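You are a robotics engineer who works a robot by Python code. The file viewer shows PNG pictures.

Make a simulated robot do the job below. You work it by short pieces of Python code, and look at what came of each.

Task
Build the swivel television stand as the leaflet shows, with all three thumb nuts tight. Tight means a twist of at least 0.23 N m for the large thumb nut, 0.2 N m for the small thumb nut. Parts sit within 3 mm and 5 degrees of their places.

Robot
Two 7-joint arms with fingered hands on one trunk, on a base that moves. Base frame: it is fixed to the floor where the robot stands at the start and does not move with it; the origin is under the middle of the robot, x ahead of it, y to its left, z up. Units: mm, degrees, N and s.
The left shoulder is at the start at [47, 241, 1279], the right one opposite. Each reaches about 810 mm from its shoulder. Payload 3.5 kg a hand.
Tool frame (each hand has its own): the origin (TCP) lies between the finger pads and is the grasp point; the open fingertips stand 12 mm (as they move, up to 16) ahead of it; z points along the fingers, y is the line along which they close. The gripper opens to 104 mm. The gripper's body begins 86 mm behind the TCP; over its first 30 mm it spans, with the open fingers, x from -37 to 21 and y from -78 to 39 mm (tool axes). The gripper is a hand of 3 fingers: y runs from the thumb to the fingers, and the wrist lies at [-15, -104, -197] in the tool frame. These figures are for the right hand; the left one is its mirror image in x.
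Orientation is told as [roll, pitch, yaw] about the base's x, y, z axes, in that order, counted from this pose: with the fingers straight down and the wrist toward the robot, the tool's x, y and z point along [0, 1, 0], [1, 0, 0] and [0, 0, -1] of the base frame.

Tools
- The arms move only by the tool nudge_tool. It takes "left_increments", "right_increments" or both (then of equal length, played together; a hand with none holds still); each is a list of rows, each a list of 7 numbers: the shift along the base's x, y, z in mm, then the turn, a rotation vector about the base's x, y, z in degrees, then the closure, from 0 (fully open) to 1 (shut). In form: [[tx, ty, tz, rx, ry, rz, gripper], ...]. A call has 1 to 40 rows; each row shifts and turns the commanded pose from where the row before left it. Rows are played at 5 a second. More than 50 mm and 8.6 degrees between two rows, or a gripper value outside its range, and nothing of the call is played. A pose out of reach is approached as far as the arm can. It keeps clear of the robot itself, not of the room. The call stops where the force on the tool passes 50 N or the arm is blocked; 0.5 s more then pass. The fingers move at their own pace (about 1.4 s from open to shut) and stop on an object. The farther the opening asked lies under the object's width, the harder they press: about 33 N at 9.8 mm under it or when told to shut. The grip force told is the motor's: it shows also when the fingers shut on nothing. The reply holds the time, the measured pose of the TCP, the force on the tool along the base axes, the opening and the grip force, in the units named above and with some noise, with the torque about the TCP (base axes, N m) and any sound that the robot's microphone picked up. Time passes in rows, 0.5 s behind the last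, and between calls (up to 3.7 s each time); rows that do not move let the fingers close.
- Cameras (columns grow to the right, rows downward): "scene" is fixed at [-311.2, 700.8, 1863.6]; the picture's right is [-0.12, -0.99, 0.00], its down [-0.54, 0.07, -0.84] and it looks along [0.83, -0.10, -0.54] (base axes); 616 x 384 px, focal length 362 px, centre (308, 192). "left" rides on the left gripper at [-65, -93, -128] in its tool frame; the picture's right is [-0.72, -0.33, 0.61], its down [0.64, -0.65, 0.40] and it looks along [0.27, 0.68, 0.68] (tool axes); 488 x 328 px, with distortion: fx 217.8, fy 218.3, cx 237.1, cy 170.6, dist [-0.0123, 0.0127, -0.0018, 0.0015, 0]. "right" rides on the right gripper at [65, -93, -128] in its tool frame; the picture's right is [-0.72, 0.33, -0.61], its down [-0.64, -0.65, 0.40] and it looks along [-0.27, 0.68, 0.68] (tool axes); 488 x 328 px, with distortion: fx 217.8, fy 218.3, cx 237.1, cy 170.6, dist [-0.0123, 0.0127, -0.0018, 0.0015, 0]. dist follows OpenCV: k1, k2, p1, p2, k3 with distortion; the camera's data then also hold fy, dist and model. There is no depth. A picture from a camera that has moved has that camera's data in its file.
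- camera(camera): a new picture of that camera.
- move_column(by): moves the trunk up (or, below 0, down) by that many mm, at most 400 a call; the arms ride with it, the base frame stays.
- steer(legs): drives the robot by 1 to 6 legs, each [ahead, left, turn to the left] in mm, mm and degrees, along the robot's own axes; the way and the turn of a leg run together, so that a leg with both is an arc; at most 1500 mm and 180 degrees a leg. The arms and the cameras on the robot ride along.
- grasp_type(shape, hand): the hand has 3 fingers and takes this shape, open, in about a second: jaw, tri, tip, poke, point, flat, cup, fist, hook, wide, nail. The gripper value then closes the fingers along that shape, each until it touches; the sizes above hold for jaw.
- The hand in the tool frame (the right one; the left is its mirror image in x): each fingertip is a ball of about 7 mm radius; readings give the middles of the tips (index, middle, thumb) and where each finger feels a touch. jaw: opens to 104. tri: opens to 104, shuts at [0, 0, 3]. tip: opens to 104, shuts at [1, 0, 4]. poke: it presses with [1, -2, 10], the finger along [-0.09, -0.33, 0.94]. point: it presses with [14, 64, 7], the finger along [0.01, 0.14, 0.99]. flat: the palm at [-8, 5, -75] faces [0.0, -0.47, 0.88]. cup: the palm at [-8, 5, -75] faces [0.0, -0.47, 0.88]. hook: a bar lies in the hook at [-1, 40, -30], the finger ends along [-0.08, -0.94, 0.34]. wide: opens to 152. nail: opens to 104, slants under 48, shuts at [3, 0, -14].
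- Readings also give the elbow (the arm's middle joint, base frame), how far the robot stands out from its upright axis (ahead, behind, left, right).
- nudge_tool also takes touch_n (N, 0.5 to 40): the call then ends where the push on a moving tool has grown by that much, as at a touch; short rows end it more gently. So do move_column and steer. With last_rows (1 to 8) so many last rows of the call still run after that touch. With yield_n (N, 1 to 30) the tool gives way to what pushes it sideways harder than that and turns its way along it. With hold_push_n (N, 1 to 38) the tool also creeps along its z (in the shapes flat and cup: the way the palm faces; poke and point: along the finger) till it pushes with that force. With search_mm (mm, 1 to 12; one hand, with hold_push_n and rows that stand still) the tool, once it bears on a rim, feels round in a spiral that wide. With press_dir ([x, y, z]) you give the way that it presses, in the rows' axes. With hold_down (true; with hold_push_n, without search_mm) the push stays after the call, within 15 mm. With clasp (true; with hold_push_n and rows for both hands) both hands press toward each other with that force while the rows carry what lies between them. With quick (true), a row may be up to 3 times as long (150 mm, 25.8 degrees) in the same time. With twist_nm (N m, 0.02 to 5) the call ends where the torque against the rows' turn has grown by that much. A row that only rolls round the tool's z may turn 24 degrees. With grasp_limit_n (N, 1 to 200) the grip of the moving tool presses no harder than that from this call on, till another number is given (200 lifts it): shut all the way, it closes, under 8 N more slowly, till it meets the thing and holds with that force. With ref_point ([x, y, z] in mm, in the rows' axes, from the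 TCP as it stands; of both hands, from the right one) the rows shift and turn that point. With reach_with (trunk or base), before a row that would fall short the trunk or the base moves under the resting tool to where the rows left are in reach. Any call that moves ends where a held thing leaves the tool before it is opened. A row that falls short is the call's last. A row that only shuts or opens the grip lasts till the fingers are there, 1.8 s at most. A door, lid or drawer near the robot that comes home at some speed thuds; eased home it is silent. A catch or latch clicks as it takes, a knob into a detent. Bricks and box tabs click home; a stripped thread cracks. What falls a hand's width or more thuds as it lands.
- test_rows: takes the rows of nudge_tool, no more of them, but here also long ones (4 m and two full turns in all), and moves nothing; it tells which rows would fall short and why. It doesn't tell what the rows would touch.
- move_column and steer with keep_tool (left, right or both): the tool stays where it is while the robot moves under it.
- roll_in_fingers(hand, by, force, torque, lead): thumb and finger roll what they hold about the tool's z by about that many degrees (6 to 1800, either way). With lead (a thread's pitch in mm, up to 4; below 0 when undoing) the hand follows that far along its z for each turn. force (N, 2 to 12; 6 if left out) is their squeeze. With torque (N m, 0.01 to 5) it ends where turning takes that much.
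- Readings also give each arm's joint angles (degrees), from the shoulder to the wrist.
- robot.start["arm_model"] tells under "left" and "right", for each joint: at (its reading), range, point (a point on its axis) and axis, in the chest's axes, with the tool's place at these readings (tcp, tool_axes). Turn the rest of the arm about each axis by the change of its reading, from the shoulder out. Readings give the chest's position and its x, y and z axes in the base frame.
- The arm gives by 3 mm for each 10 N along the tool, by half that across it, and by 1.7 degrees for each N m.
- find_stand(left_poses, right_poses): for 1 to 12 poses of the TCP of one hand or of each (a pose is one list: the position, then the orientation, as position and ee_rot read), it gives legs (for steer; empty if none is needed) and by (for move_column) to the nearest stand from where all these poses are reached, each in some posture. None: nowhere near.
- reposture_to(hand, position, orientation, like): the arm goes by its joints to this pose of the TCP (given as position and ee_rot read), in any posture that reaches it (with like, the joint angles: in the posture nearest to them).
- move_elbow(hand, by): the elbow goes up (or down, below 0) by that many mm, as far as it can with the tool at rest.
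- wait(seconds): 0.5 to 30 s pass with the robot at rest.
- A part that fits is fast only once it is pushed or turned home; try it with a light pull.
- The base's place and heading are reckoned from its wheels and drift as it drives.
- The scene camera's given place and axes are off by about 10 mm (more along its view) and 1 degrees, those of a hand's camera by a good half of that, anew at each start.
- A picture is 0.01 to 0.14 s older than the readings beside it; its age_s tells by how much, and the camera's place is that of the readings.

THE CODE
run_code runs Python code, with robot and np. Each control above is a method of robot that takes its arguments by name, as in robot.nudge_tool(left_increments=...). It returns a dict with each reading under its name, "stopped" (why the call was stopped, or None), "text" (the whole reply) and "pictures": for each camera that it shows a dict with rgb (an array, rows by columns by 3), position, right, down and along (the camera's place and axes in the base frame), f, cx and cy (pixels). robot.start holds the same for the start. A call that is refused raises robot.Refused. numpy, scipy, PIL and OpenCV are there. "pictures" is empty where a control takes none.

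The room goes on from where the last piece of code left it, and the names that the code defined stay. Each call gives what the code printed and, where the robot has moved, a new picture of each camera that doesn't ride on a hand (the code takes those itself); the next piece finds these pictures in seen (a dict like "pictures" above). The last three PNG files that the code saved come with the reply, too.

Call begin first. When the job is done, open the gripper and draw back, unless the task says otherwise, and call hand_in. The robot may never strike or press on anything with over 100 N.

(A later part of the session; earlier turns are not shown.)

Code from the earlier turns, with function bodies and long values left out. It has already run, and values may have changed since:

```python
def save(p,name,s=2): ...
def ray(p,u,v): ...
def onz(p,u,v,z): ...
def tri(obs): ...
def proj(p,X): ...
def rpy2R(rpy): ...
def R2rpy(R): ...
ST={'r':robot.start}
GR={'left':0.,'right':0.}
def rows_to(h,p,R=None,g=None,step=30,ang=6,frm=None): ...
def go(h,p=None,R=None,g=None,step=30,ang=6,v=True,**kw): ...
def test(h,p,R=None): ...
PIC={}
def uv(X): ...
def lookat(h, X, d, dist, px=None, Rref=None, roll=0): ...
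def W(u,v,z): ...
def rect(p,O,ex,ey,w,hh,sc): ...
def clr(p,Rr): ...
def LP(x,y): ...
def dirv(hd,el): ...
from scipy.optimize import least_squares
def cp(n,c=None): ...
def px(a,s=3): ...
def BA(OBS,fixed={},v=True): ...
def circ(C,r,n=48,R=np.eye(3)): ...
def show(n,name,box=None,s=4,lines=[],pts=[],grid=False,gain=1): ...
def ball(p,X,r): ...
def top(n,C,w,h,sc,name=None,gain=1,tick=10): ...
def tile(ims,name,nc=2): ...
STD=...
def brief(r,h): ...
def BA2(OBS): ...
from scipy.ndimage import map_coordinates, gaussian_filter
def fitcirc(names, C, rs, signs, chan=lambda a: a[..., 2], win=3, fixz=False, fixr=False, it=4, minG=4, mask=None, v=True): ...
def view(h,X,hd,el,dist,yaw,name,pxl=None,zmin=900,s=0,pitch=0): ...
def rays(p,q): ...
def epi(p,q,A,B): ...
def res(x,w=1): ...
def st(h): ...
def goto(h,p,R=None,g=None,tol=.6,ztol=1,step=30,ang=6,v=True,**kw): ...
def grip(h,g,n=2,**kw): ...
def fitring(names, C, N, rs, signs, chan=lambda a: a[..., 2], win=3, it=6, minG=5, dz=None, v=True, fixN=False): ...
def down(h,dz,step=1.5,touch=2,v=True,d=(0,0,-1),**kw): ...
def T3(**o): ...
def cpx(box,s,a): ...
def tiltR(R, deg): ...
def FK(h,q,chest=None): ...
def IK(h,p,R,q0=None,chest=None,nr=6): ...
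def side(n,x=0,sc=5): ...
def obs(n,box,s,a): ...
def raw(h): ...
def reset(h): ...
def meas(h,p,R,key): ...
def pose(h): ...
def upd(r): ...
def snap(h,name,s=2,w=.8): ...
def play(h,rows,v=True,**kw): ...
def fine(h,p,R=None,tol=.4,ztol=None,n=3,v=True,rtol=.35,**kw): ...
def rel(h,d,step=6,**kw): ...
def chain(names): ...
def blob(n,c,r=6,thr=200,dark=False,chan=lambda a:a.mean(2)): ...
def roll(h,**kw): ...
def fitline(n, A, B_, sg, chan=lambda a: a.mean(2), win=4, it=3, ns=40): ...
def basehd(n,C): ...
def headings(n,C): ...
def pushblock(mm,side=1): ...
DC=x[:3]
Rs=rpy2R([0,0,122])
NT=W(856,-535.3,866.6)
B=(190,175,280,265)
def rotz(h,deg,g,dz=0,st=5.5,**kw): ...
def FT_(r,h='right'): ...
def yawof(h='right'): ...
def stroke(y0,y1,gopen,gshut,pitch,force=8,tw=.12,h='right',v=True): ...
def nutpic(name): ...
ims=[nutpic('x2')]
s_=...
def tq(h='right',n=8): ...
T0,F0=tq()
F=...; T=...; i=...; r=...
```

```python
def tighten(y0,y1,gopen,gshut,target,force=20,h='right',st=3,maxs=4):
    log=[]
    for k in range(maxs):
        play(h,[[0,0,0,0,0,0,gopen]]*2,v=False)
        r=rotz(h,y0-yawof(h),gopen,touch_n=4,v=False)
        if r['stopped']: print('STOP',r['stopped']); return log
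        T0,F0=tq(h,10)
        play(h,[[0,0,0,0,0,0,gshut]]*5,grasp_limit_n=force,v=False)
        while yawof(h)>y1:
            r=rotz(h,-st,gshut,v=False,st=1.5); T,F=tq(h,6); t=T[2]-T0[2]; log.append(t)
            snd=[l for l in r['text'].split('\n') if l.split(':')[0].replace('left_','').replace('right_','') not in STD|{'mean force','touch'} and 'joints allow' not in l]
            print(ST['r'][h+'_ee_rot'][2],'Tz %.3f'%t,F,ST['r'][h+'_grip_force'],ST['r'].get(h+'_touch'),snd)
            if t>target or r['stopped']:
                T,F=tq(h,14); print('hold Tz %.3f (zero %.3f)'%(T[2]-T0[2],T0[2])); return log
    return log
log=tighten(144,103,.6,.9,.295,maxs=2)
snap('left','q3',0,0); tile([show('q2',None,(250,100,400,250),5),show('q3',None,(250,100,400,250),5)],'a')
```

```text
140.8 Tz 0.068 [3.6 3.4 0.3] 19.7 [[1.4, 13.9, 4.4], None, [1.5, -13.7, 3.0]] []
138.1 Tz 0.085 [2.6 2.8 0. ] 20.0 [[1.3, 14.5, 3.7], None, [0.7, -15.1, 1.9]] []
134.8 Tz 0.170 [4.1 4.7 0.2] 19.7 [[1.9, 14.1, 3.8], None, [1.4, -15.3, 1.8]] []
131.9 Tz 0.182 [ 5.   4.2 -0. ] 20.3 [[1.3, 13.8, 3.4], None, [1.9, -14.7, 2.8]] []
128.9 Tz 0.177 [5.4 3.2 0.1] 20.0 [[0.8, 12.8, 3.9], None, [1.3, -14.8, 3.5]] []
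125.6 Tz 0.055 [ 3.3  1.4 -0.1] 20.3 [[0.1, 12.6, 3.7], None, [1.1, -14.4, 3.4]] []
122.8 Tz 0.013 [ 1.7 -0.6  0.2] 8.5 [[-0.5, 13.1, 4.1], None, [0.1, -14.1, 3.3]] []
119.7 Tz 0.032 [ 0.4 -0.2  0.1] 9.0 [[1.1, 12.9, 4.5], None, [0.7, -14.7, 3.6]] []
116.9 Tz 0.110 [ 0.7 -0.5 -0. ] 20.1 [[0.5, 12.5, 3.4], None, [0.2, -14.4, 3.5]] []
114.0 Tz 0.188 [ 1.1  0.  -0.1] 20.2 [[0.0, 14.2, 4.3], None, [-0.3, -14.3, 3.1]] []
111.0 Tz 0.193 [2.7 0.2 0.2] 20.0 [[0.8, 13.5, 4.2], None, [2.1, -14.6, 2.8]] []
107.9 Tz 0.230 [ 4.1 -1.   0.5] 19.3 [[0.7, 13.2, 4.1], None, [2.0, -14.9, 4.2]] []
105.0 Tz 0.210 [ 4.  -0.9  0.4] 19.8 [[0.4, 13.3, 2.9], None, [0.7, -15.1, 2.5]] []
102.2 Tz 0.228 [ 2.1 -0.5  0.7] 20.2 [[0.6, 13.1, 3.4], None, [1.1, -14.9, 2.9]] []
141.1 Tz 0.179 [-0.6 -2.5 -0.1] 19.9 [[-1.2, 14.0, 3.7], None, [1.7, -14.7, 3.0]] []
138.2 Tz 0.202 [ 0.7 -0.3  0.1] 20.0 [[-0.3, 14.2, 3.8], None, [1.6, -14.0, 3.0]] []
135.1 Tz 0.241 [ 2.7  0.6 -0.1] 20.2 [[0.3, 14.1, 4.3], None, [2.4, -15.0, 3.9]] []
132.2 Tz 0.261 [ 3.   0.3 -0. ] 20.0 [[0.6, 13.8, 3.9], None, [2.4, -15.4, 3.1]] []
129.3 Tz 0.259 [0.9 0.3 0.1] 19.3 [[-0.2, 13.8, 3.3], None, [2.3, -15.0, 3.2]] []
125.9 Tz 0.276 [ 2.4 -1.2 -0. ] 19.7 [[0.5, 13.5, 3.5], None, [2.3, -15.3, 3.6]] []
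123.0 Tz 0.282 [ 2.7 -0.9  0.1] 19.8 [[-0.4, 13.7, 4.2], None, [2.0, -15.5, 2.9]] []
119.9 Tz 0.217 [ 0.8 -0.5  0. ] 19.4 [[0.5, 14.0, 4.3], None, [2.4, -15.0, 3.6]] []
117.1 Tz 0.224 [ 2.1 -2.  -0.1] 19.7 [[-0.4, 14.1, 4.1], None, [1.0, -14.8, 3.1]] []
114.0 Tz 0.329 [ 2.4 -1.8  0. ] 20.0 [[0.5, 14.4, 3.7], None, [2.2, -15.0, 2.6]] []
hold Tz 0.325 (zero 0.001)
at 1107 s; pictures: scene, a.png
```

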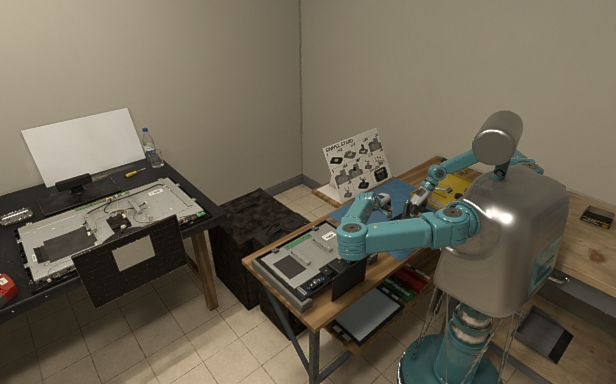

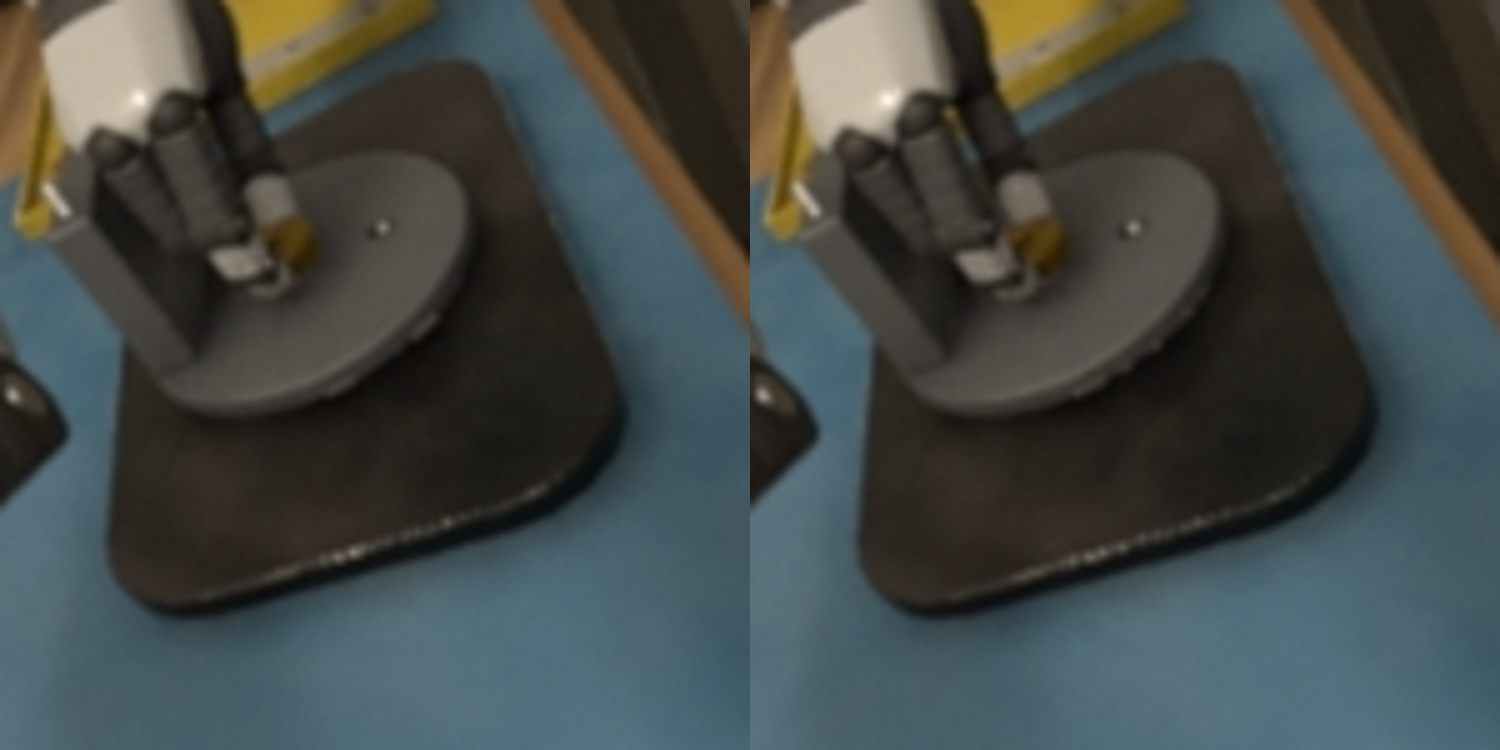

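```python
play('right',[[0,0,0,0,0,0,.6]]*2,v=False)
rotz('right',122-yawof(),.6,touch_n=4,v=False)
rel('right',W(-8,0,100),step=10,v=False)
go('right',W(840,-600,975),rpy2R([0,0,60]),v=False)
view('right',DC,30,85,230,35,'k0',zmin=955)
x=fitcirc(['k0'],DC,[64],[-1],chan=lambda a:a.mean(2),fixz=True); DC=x[:3]
headings('k0',DC)
go('right',W(810,-620,975),rpy2R([0,0,60]),v=False)
view('right',DC,85,28,250,75,'k1',zmin=880,s=0,pxl=(170,150))
tile([top('k0',DC,200,200,4,gain=1.5),show('k1',None,(130,110,210,190),10,gain=1.5)],'a')
go('right',W(820,-700,980),rpy2R([0,0,45]),v=False)
CP=W(830,-888,845)
view('right',CP,-10,40,220,-10,'c0',zmin=900,s=0,pxl=(170,175))
view('right',CP,50,75,200,50,'c1',zmin=900,s=0,pxl=(170,175))
tile([show(n,None,(120,125,220,225),7,gain=2) for n in('c0','c1')],'b')
```

```text
circle [ 856.7 -536.   849. ] r [64.4] n 59 med 0.1
base -2.61 [ 774.7 -461.   836. ] 0.05
neck -3.16 [ 894.9 -510.   925. ] 0.12 diff -0.55
at 1131 s; pictures: scene, a.png, b.png
```

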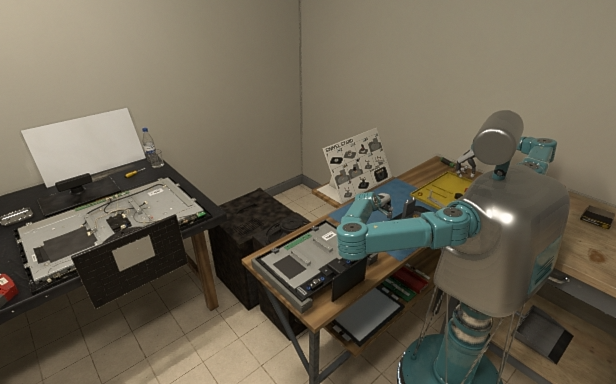

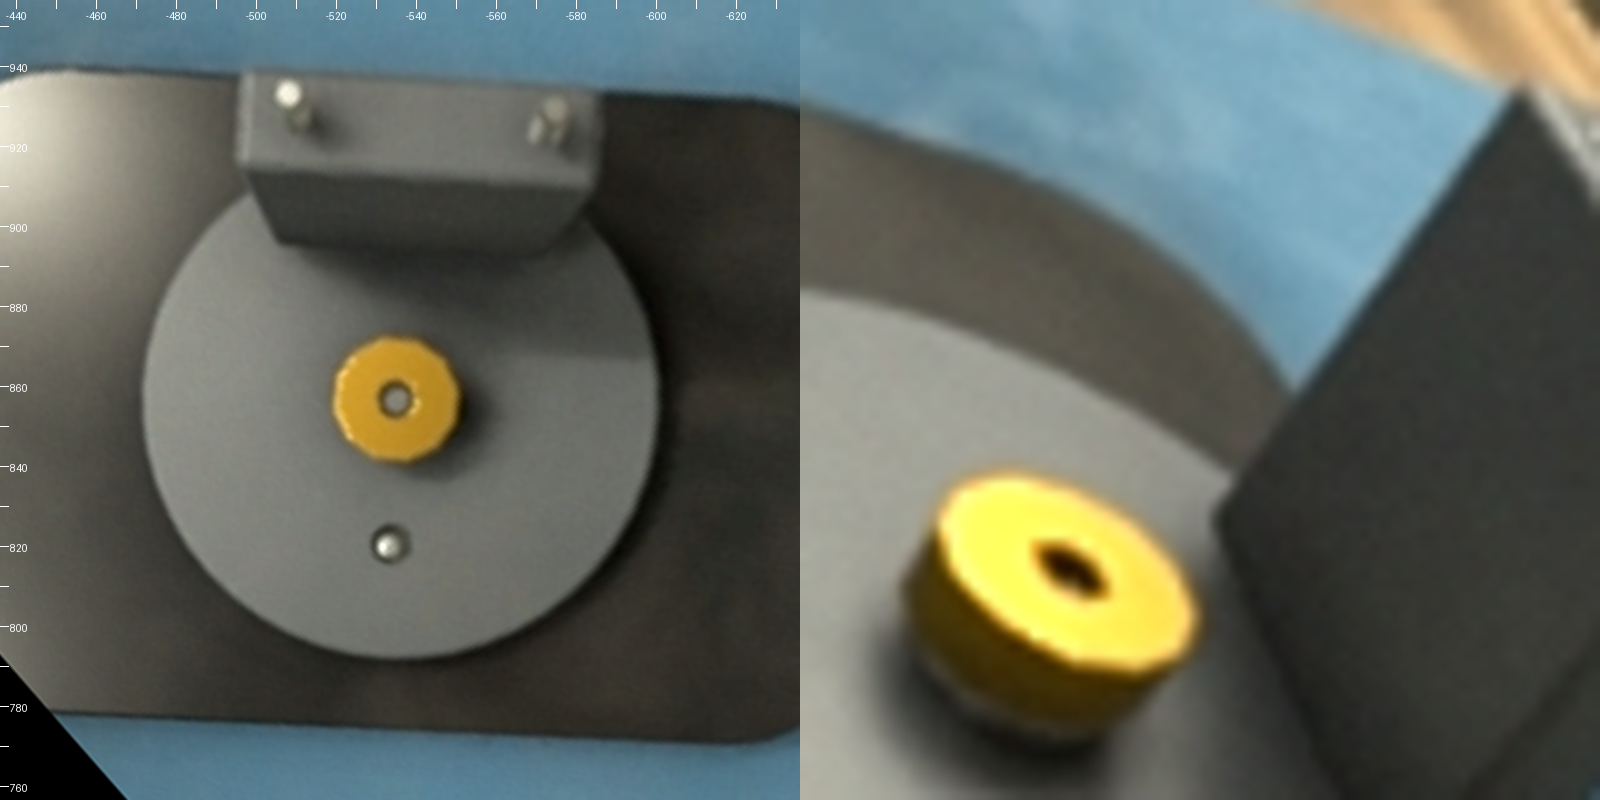

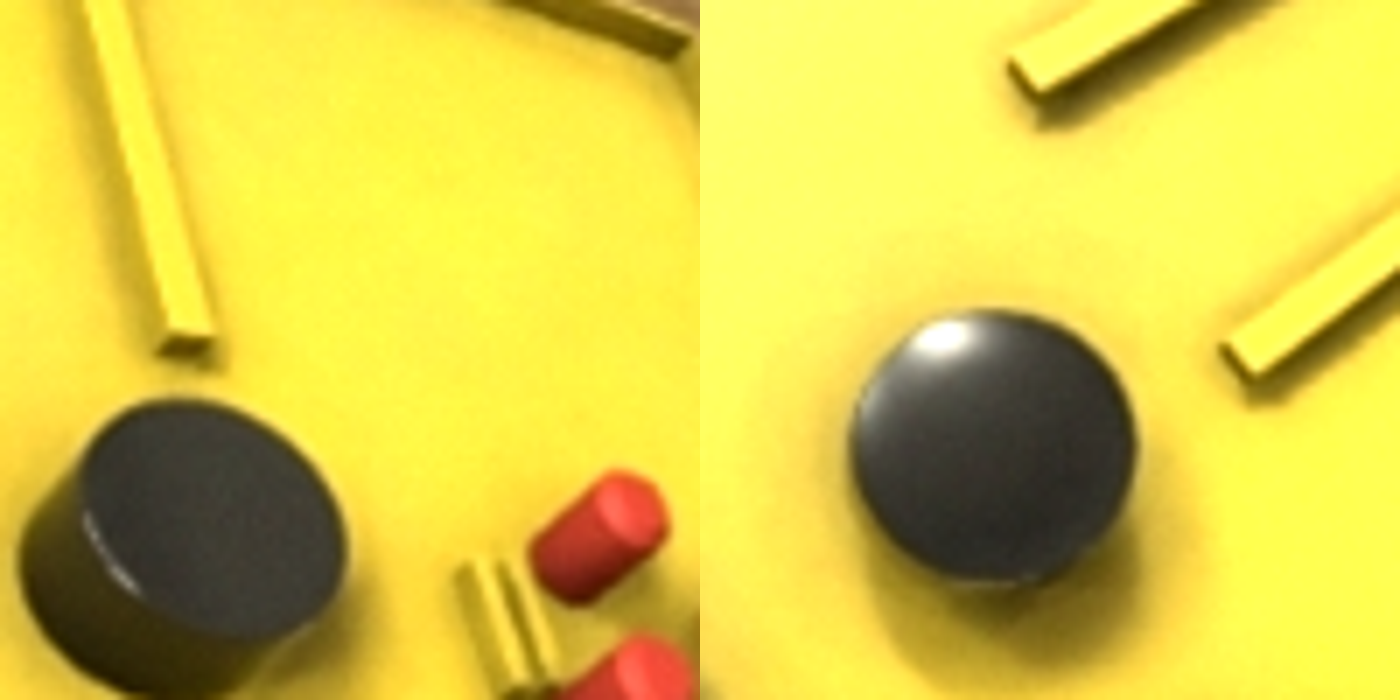

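```python
from scipy.spatial import ConvexHull
def fitcyl(names,C,zb,r,chan,sg=1,free=(0,1,2,4),win=3,it=6,minG=3,v=True,tilt=False,mask=None):
    x=np.r_[C,zb,r,0,0].astype(float); free=list(free)+([5,6] if tilt else [])
    ims={n:gaussian_filter(chan(PIC[n]['rgb'].astype(float)),.5) for n in names}; cams={n:cp(n) for n in names}
    a=np.linspace(0,2*np.pi,60,endpoint=False); t=np.arange(-win,win+.01,.1); h0=x[2]-x[3]
    def P3(x):
        n=np.array([x[5],x[6],1]);n/=np.linalg.norm(n);e1=np.cross([0,1,0],n);e1/=np.linalg.norm(e1);e2=np.cross(n,e1)
        e=(np.cos(a)[:,None]*e1+np.sin(a)[:,None]*e2)*x[4]; hh=h0 if (2 in free and 3 not in free and tilt) else x[2]-x[3]
        return np.r_[x[:3]+e,x[:3]-n*hh+e]
    for _ in range(it):
        D=[]
        for n in names:
            q=proj(cams[n],P3(x)); hv=ConvexHull(q).vertices; I=[];J=[];Wt=[]
            for i,j in zip(hv,np.roll(hv,-1)):
                m=max(1,int(np.linalg.norm(q[i]-q[j])/1.5))
                for k in range(m): I.append(i);J.append(j);Wt.append((k+.5)/m)
            I,J,Wt=map(np.array,(I,J,Wt)); Q=q[I]+(q[J]-q[I])*Wt[:,None]; tg=q[J]-q[I]; nn=np.stack([tg[:,1],-tg[:,0]],1); nn/=np.linalg.norm(nn,axis=1)[:,None]
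            nn*=np.sign(np.sum(nn*(Q-q.mean(0)),1))[:,None]
            S_=Q[:,None]+t[None,:,None]*nn[:,None]; f=lambda S:map_coordinates(ims[n],[S[...,1],S[...,0]],order=3,mode='nearest')
            g=sg*(f(S_+.5*nn[:,None])-f(S_-.5*nn[:,None])); k=g.argmax(1); ok=(g.max(1)>minG)&(k>0)&(k<len(t)-1)
            if mask is not None: ok&=mask(n,Q)
            D.append((n,I[ok],J[ok],Wt[ok],S_[np.arange(len(k)),k][ok],nn[ok]))
        def res(y):
            z=x.copy(); z[free]=y; o=[]
            for n,I,J,Wt,Q,nn in D:
                q=proj(cams[n],P3(z)); o.append(np.sum((q[I]+(q[J]-q[I])*Wt[:,None]-Q)*nn,1))
            return np.concatenate(o)
        s=least_squares(res,x[free],loss='cauchy',f_scale=.5); x[free]=s.x
    if v: print('cyl',uv(x[:3]),'zb %.1f r %.2f'%(x[3],x[4]),'tilt',np.degrees(uv(np.r_[x[5:],0]))[:2],'n',len(s.fun),'med',np.median(abs(s.fun)).round(2))
    X=P3(x); return x,[np.r_[X[:60],X[:1]],np.r_[X[60:],X[60:61]]]
red=lambda a:a[...,0]
x,ls=fitcyl(['c0','c1'],W(831,-888,846),824.7,20.5,red,win=5)
x,ls=fitcyl(['c0','c1'],x[:3],824.7,20.5,red,free=(0,1,2,3,4)); CAP=x.copy()
tile([show(n,None,(110,160,200,250),8,gain=2,lines=ls) for n in('c0','c1')],'b')
```

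```text
cyl [ 831.1 -889.8  844.9] zb 824.7 r 20.63 tilt [0. 0.] n 141 med 0.19
cyl [ 831.  -889.7  845. ] zb 825.1 r 20.66 tilt [0. 0.] n 138 med 0.19
at 1131 s; pictures: b.png
```

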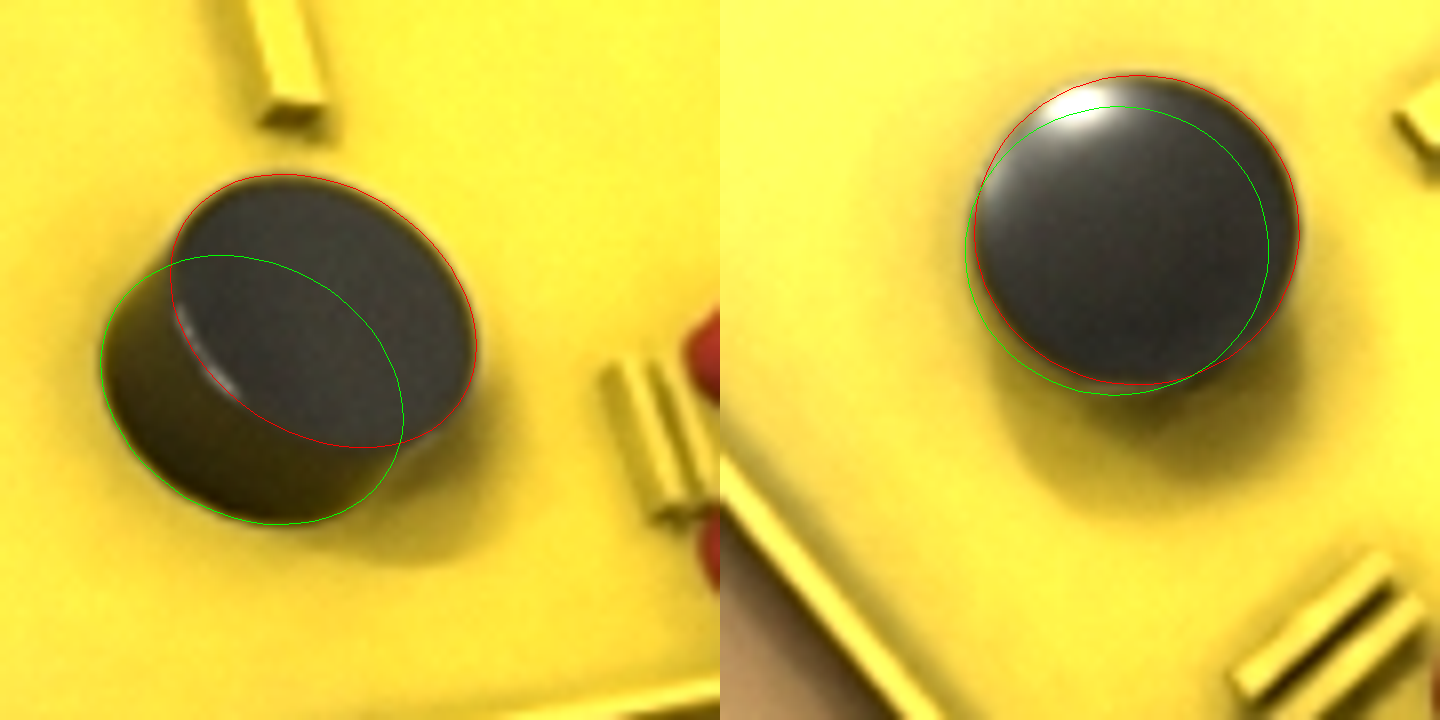

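```python
rel('right',[0,0,40],step=15,v=False)
upd(robot.grasp_type(shape='tri',hand='right')); GR['right']=0
Pg=np.r_[CAP[:2],840.5]
test('right',Pg,Rs)
goto('right',Pg+[0,0,90],Rs,g=.47,tol=3,ztol=3,v=False)
goto('right',Pg+[0,0,35],Rs,step=10,tol=1,ztol=1,v=False); print(ST['r']['right_joint angles'],uv(np.array(ST['r']['right_elbow'])))
snap('right','c2',0); x,ls=fitcyl(['c2'],CAP[:3],825,20.65,red,free=(0,1))
Pg=np.r_[x[:2],840.5]
goto('right',Pg,Rs,step=5,tol=.6,ztol=.8,touch_n=3); snap('right','c3',0)
x,ls=fitcyl(['c3'],x[:3],825,20.65,red,free=(0,1)); tp,tR=pose('right'); print(tR.T@(x[:3]-tp))
tile([show(n,None,(170,160,290,280),6,gain=1.5,lines=ls) for n in('c2','c3')],'b')
```

```text
every row is in reach
right fingertips at the last pose, as now bent (base frame): [[1153.0, -206.0, 837.0], [1171.0, -202.0, 836.0], [1222.0, -302.0, 838.0]]
[84.8, 71.9, -99.6, 62.1, 133.7, -79.5, -111.4] [ 594.  -904.6 1167.6]
cyl [ 830.4 -890.8  845. ] zb 825.0 r 20.65 tilt [0. 0.] n 68 med 0.21
right t 1142.0 uvz [ 829.5 -890.8  841. ] rot [0.1, -0.2, 121.9] F [0.1, 1.0, 0.2] T [0.04, 0.01, 0.03] w 54.3 gf 0.1 stop None
   > right joints allow a turn about the tool's z of: [60.0, -80.0]
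   fine 2 err [-0.2  0.   0.1]
cyl [ 830.5 -891.6  845. ] zb 825.0 r 20.65 tilt [0. 0.] n 82 med 0.2
[-0.1 -0.9 -4.4]
at 1143 s; pictures: scene, b.png
```

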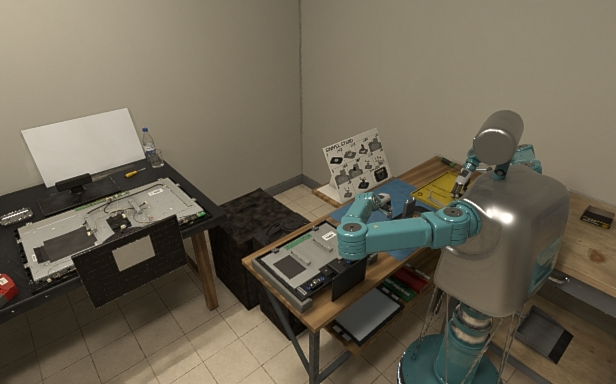

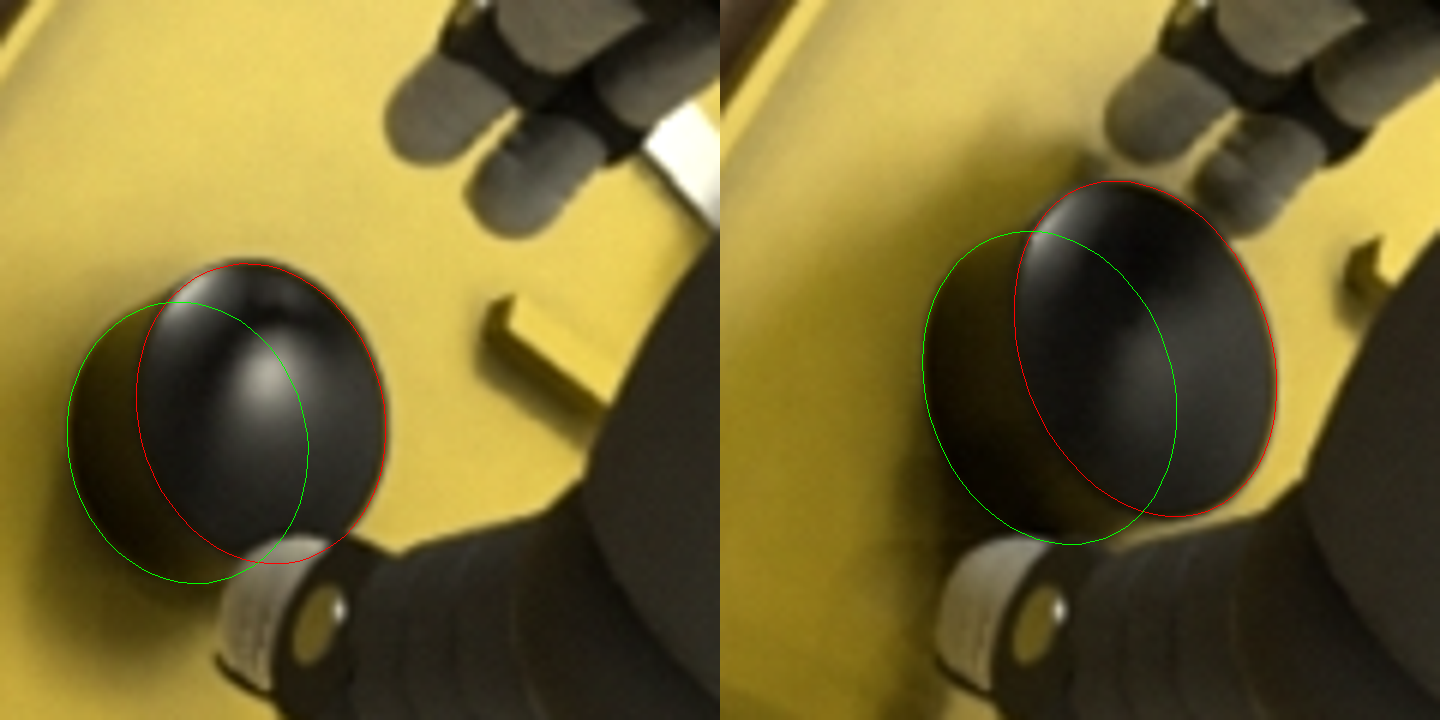

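```python
r=play('right',[[0,0,0,0,0,0,g] for g in (.52,.56,.6,.64,.68,.72,.76,.76,.76,.76)],grasp_limit_n=10); print(r['right_fingertips'])
r=rel('right',[0,0,20],step=4); 
snap('right','c4',0); tp,tR=pose('right')
x,ls=fitcyl(['c4'],tp+tR@[0,0,-4.4],tp[2]-15.6,20.65,red,free=(0,1)); print(tR.T@(x[:3]-tp)); cT=tR.T@(x[:3]-tp)
x2,ls2=fitcyl(['c4'],x[:3],tp[2]-15.6,20.65,red,free=(0,1),tilt=True)
show('c4','b',(190,170,280,260),8,gain=1.5,lines=ls);
```

```text
right t 1145.8 uvz [ 829.4 -890.7  840.9] rot [0.1, -0.2, 121.9] F [0.3, 0.4, -0.3] T [-0.01, 0.0, -0.01] w 35.9 gf 10.0 stop None
   > left_mean force: [-0.06, -0.11, -0.02]
   > right_mean force: [0.1, -0.03, 0.04]
   > right_touch: [[6.6, 20.5, 4.0], [-7.3, 21.2, 3.8], [-0.8, -19.0, 3.4]]
   > right joints allow a turn about the tool's z of: [60.0, -80.0]
[[9.1, 24.0, 3.9], [-7.8, 26.8, 3.2], [0.1, -23.4, 2.7]]
right t 1147.3 uvz [ 830.  -890.   859.8] rot [0.0, -0.2, 121.9] F [0.3, -1.3, 0.7] T [-0.02, -0.03, -0.02] w 35.9 gf 9.6 stop None
   > right_touch: [[7.1, 19.6, 4.3], [-6.9, 21.2, 4.3], [-1.3, -18.3, 2.5]]
   > right joints allow a turn about the tool's z of: [70.0, -80.0]
cyl [ 831.2 -889.1  864.8] zb 844.8 r 20.65 tilt [0. 0.] n 58 med 0.21
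[-0.4  1.6 -4.4]
cyl [ 830.8 -889.5  864.8] zb 844.8 r 20.65 tilt [-1.8 -1.4] n 57 med 0.11
at 1148 s; pictures: scene, b.png
```

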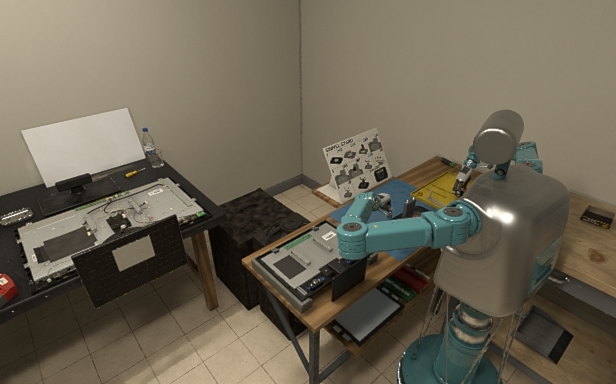

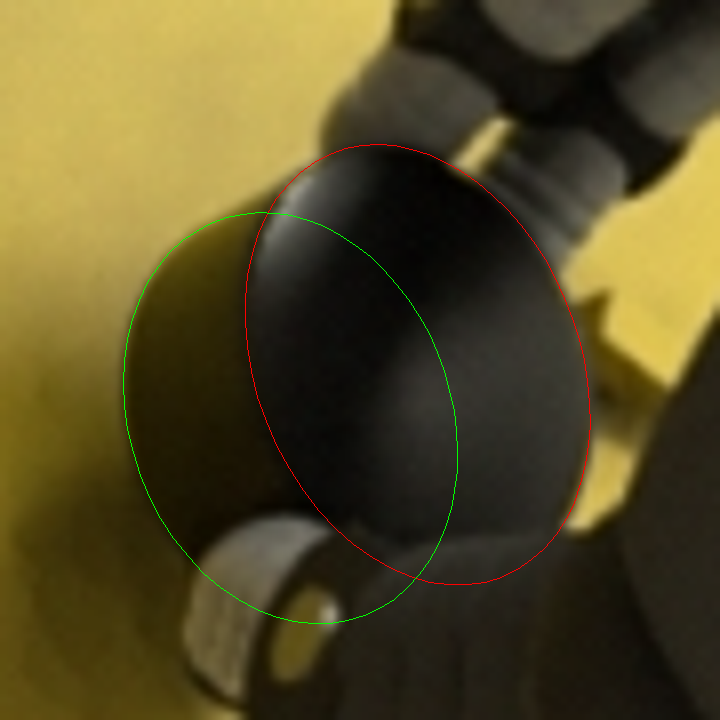

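```python
rel('right',[0,0,55],step=10,v=False)
goto('right',W(825,-630,915),Rs,step=12,tol=3,ztol=3,v=False)
goto('right',W(854,-585,900),Rs,step=8,tol=1,ztol=1,v=False,touch_n=4); snap('right','x0',0)
rel('right',W(2,50,25),step=8,v=False,touch_n=4); snap('right','x1',0); print(ST['r']['right_joint angles'])
NT=W(856.3,-535.5,862.6); B=(160,130,290,280)
yel=lambda a:a[...,0]-a[...,2]
for n in('x0','x1'): x,ls=fitcyl([n],NT,850.6,14.7,yel,sg=-1,free=(0,1))
tile([show(n,None,B,5,gain=1.2,lines=ls) for n in('x0','x1')],'a')
```

```text
[96.1, 51.2, -103.6, 109.7, 109.6, -46.4, -43.7]
cyl [ 856.4 -534.   862.6] zb 850.6 r 14.70 tilt [0. 0.] n 36 med 0.41
cyl [ 856.2 -535.9  862.6] zb 850.6 r 14.70 tilt [0. 0.] n 57 med 0.31
at 1162 s; pictures: scene, a.png
```

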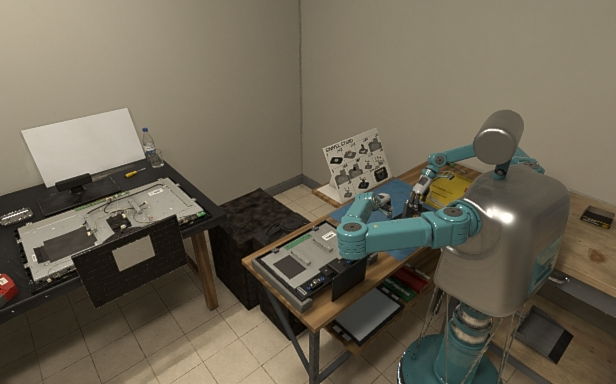

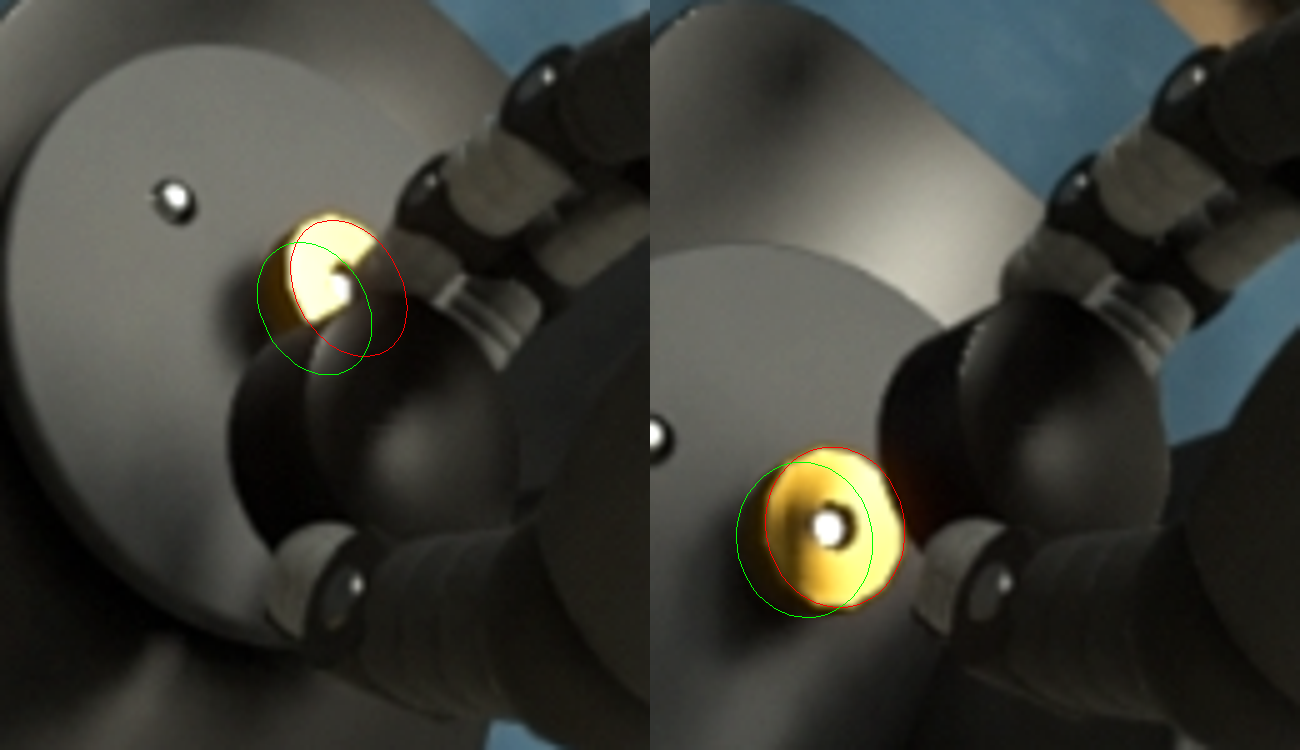

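```python
NT=W(856.3,-535.7,862.6); tp,tR=pose('right'); Pt=NT-tR@(cT+[0,0,20])
rel('right',Pt+[0,0,3]-tp,step=5,touch_n=2,v=False)
r=down('right',20,step=.8,touch=3); snap('right','x2',0); snap('left','q1',0,0); brief(ST['r'],'right'); print(uv(pose('right')[0]),uv(Pt))
tile([show('x2',None,(190,170,280,260),8,gain=1.5),show('q1',None,(270,110,350,190),9,gain=1.8)],'a')
```

```text
right t 1169.6 uvz [ 854.4 -535.5  864.8] rot [0.1, -0.2, 121.9] F [0.0, 0.1, 1.5] T [-0.01, -0.03, -0.02] w 35.3 gf 9.7 stop None
   > right_touch: [[7.3, 20.5, 2.9], [-6.8, 21.1, 3.9], [-0.6, -19.5, 3.6]]
   > right joints allow a turn about the tool's z of: [20.0, -160.0]
right t 1170.4 uvz [ 854.8 -536.6  863.7] rot [0.0, -0.2, 121.9] F [-0.7, 0.0, 2.4] T [-0.02, 0.0, -0.01] w 35.3 gf 10.9 stop None
   > left_mean force: [0.21, 0.11, 0.2]
   > right_mean force: [-0.12, -0.2, 1.82]
   > right_touch: [[6.7, 19.8, 4.2], [-7.3, 20.6, 4.4], [-0.7, -19.2, 3.3]]
[ 855.  -536.3  863.4] [ 855.8 -537.3  878.2]
at 1170 s; pictures: scene, a.png
```

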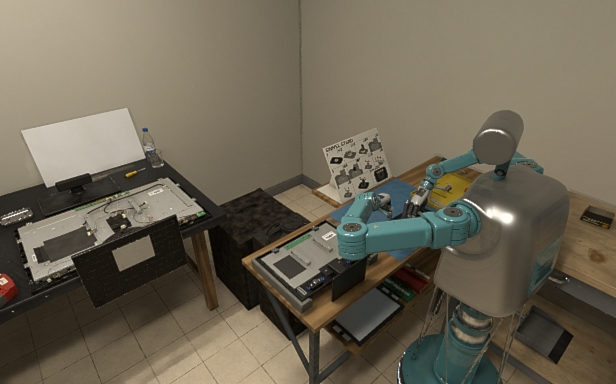

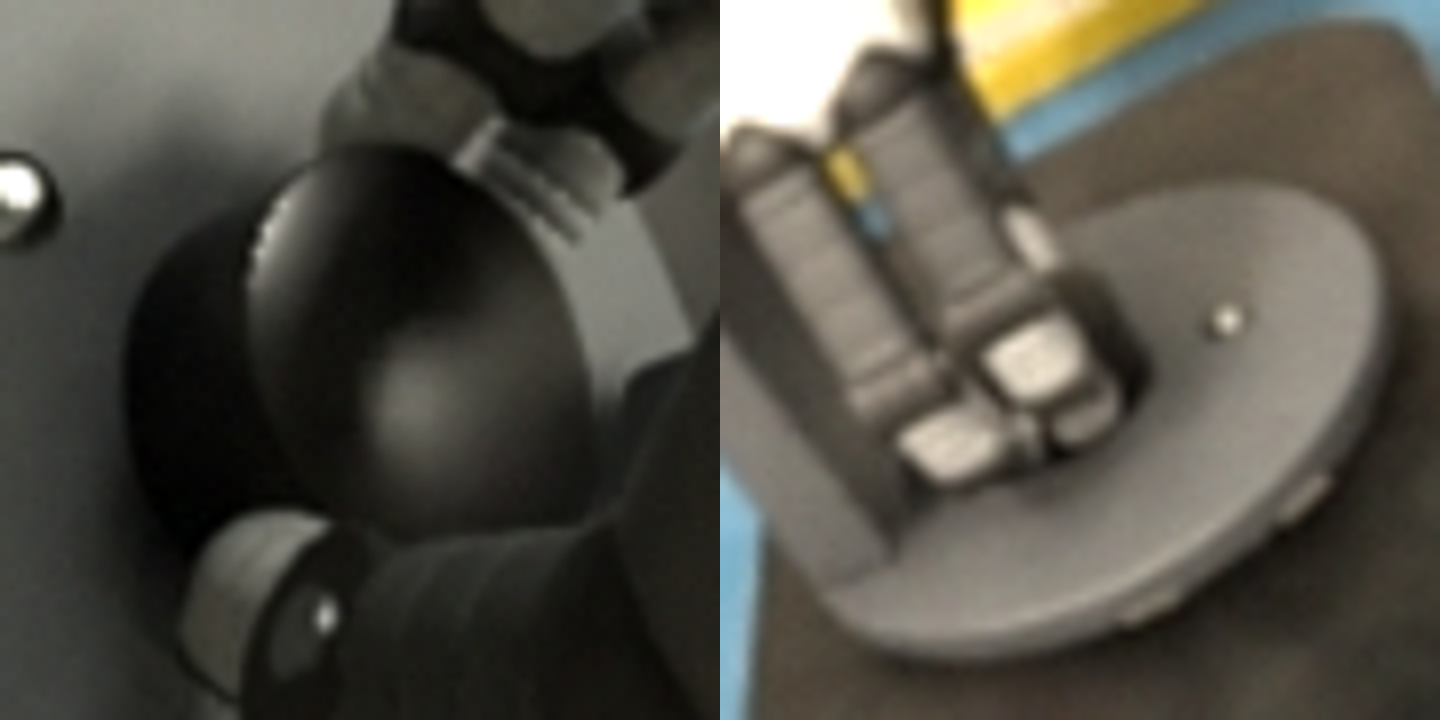

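```python
r=play('right',[[0,0,0,0,0,0,.76]]*10,hold_push_n=8); print(uv(pose('right')[0]))
for i in range(5):
    r=play('right',[[0,0,1,0,0,0,.76]]+[[0,0,0,0,0,0,.76]]*4,v=False); print(uv(raw('right')[0]),FT_(r),r['stopped'])
    if r['right_mean force'][2]<-1.5: break
```

```text
right t 1172.6 uvz [ 854.1 -536.3  862.9] rot [0.0, 0.1, 122.2] F [1.6, -1.3, 8.0] T [-0.02, -0.01, -0.02] w 36.3 gf 9.8 stop None
   > left_mean force: [0.23, -0.22, -0.25]
   > right_mean force: [1.22, -1.32, 6.98]
   > right_touch: [[6.2, 18.7, 2.7], [-6.6, 20.0, 3.9], [-0.9, -19.9, 2.0]]
   > right joints allow a turn about the tool's z of: [10.0, -160.0]
   > heard: snap
[ 854.6 -536.3  862.9]
[ 854.1 -536.3  863. ] F [0.9, -1.55, 6.11] T [-0.02, 0.01, -0.04] w 36.2 gf 9.7 None
[ 854.  -536.2  863.1] F [1.45, -0.85, 5.53] T [0.01, 0.0, 0.01] w 36.2 gf 10.4 None
[ 854.1 -537.   863.4] F [1.39, -3.09, 4.97] T [0.01, -0.01, -0.02] w 33.5 gf 9.9 None
[ 853.9 -537.1  863.8] F [0.99, -2.72, 2.31] T [0.0, 0.02, 0.02] w 33.3 gf 10.6 None
[ 854.4 -536.6  864.6] F [1.63, -2.21, -0.46] T [-0.01, 0.02, 0.0] w 32.9 gf 10.4 None
at 1178 s; pictures: scene
```

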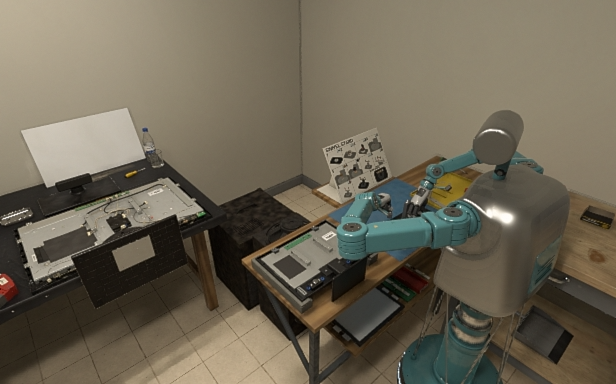

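```python
r=play('right',[[0,0,1,0,0,0,.76]]+[[0,0,0,0,0,0,.76]]*4); 
rel('right',[0,0,-1.2],v=False)
play('right',[[0,0,0,0,0,0,g] for g in (.62,.56,.5,.47,.47)])
rel('right',W(0,0,25),step=5,v=False); rel('right',W(-8,0,80),step=10,v=False)
go('right',W(840,-600,975),rpy2R([0,0,60]),v=False)
view('right',DC,30,85,230,35,'k0',zmin=955)
x=fitcirc(['k0'],DC,[64],[-1],chan=lambda a:a.mean(2),fixz=True); DC=x[:3]
headings('k0',DC)
go('right',W(810,-620,975),rpy2R([0,0,60]),v=False)
view('right',DC,85,28,250,75,'k1',zmin=880,s=0,pxl=(170,150))
x,ls=fitcyl(['k0','k1'],DC+[0,0,20],848.7,20.65,red,free=(0,1,2,3))
tile([top('k0',DC,200,200,4,gain=1.5),show('k1',None,(130,110,210,190),10,gain=2,lines=ls)],'a')
```

```text
right t 1179.2 uvz [ 854.3 -536.6  864.6] rot [0.0, 0.2, 122.1] F [2.0, -1.6, -1.2] T [0.01, 0.0, -0.04] w 32.8 gf 10.2 stop None
   > left_mean force: [-0.18, 0.02, 0.0]
   > right_mean force: [1.82, -2.13, -0.93]
   > right_touch: [[6.6, 20.5, 3.9], [-7.7, 20.1, 4.5], [-1.2, -19.1, 3.0]]
   > right joints allow a turn about the tool's z of: [20.0, -160.0]
right t 1181.7 uvz [ 853.8 -536.9  865.4] rot [0.0, 0.0, 122.2] F [1.0, 0.2, 0.4] T [-0.03, 0.02, -0.02] w 54.0 gf 0.0 stop None
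   > left_mean force: [0.0, -0.05, -0.07]
   > right_mean force: [0.14, -0.54, -0.16]
   > right joints allow a turn about the tool's z of: [20.0, -160.0]
circle [ 856.4 -534.9  849. ] r [64.5] n 59 med 0.1
base -2.68 [ 774.4 -459.9  836. ] 0.05
neck -3.31 [ 894.7 -508.9  925. ] 0.15 diff -0.63
cyl [ 856.3 -535.9  868.2] zb 848.1 r 20.65 tilt [0. 0.] n 109 med 0.2
at 1195 s; pictures: scene, a.png
```

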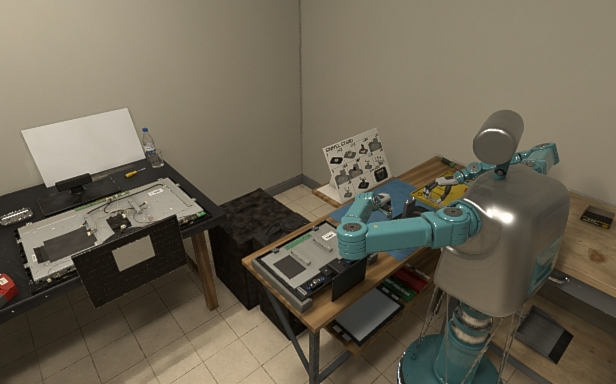

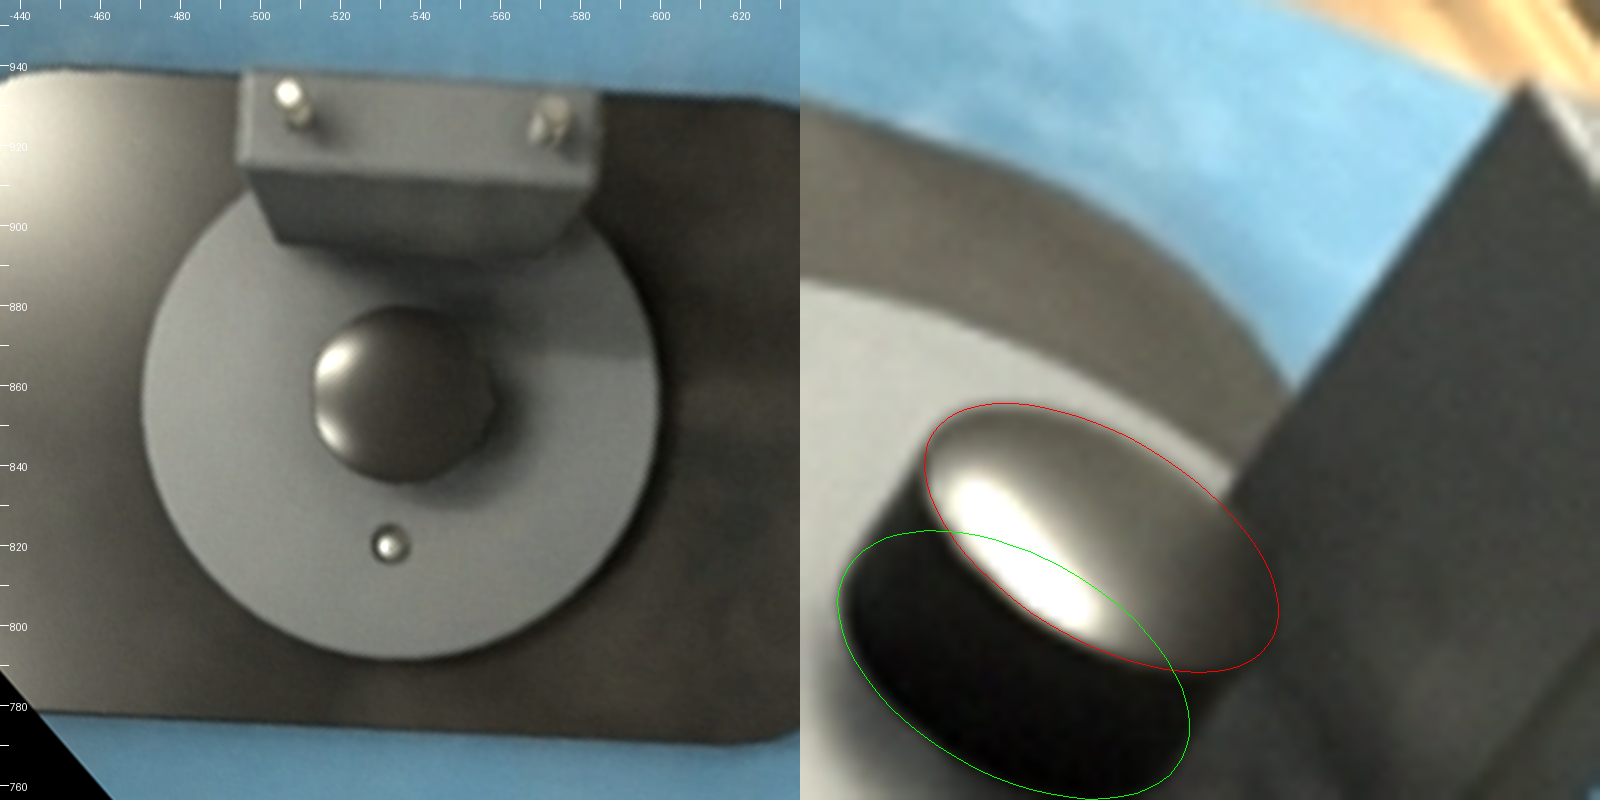

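```python
go('right',W(820,-700,985),rpy2R([0,0,50]),v=False)
BR=W(864.5,-759.5,828)
view('right',BR,25,82,240,30,'e0',zmin=930,s=3,pxl=(150,175))
view('right',BR,100,45,240,90,'e1',zmin=915,s=3,pxl=(150,175))
top('e0',BR,160,220,5,'a',gain=1.2);
```

```text
at 1202 s; pictures: scene, e0.png, e1.png, a.png
```

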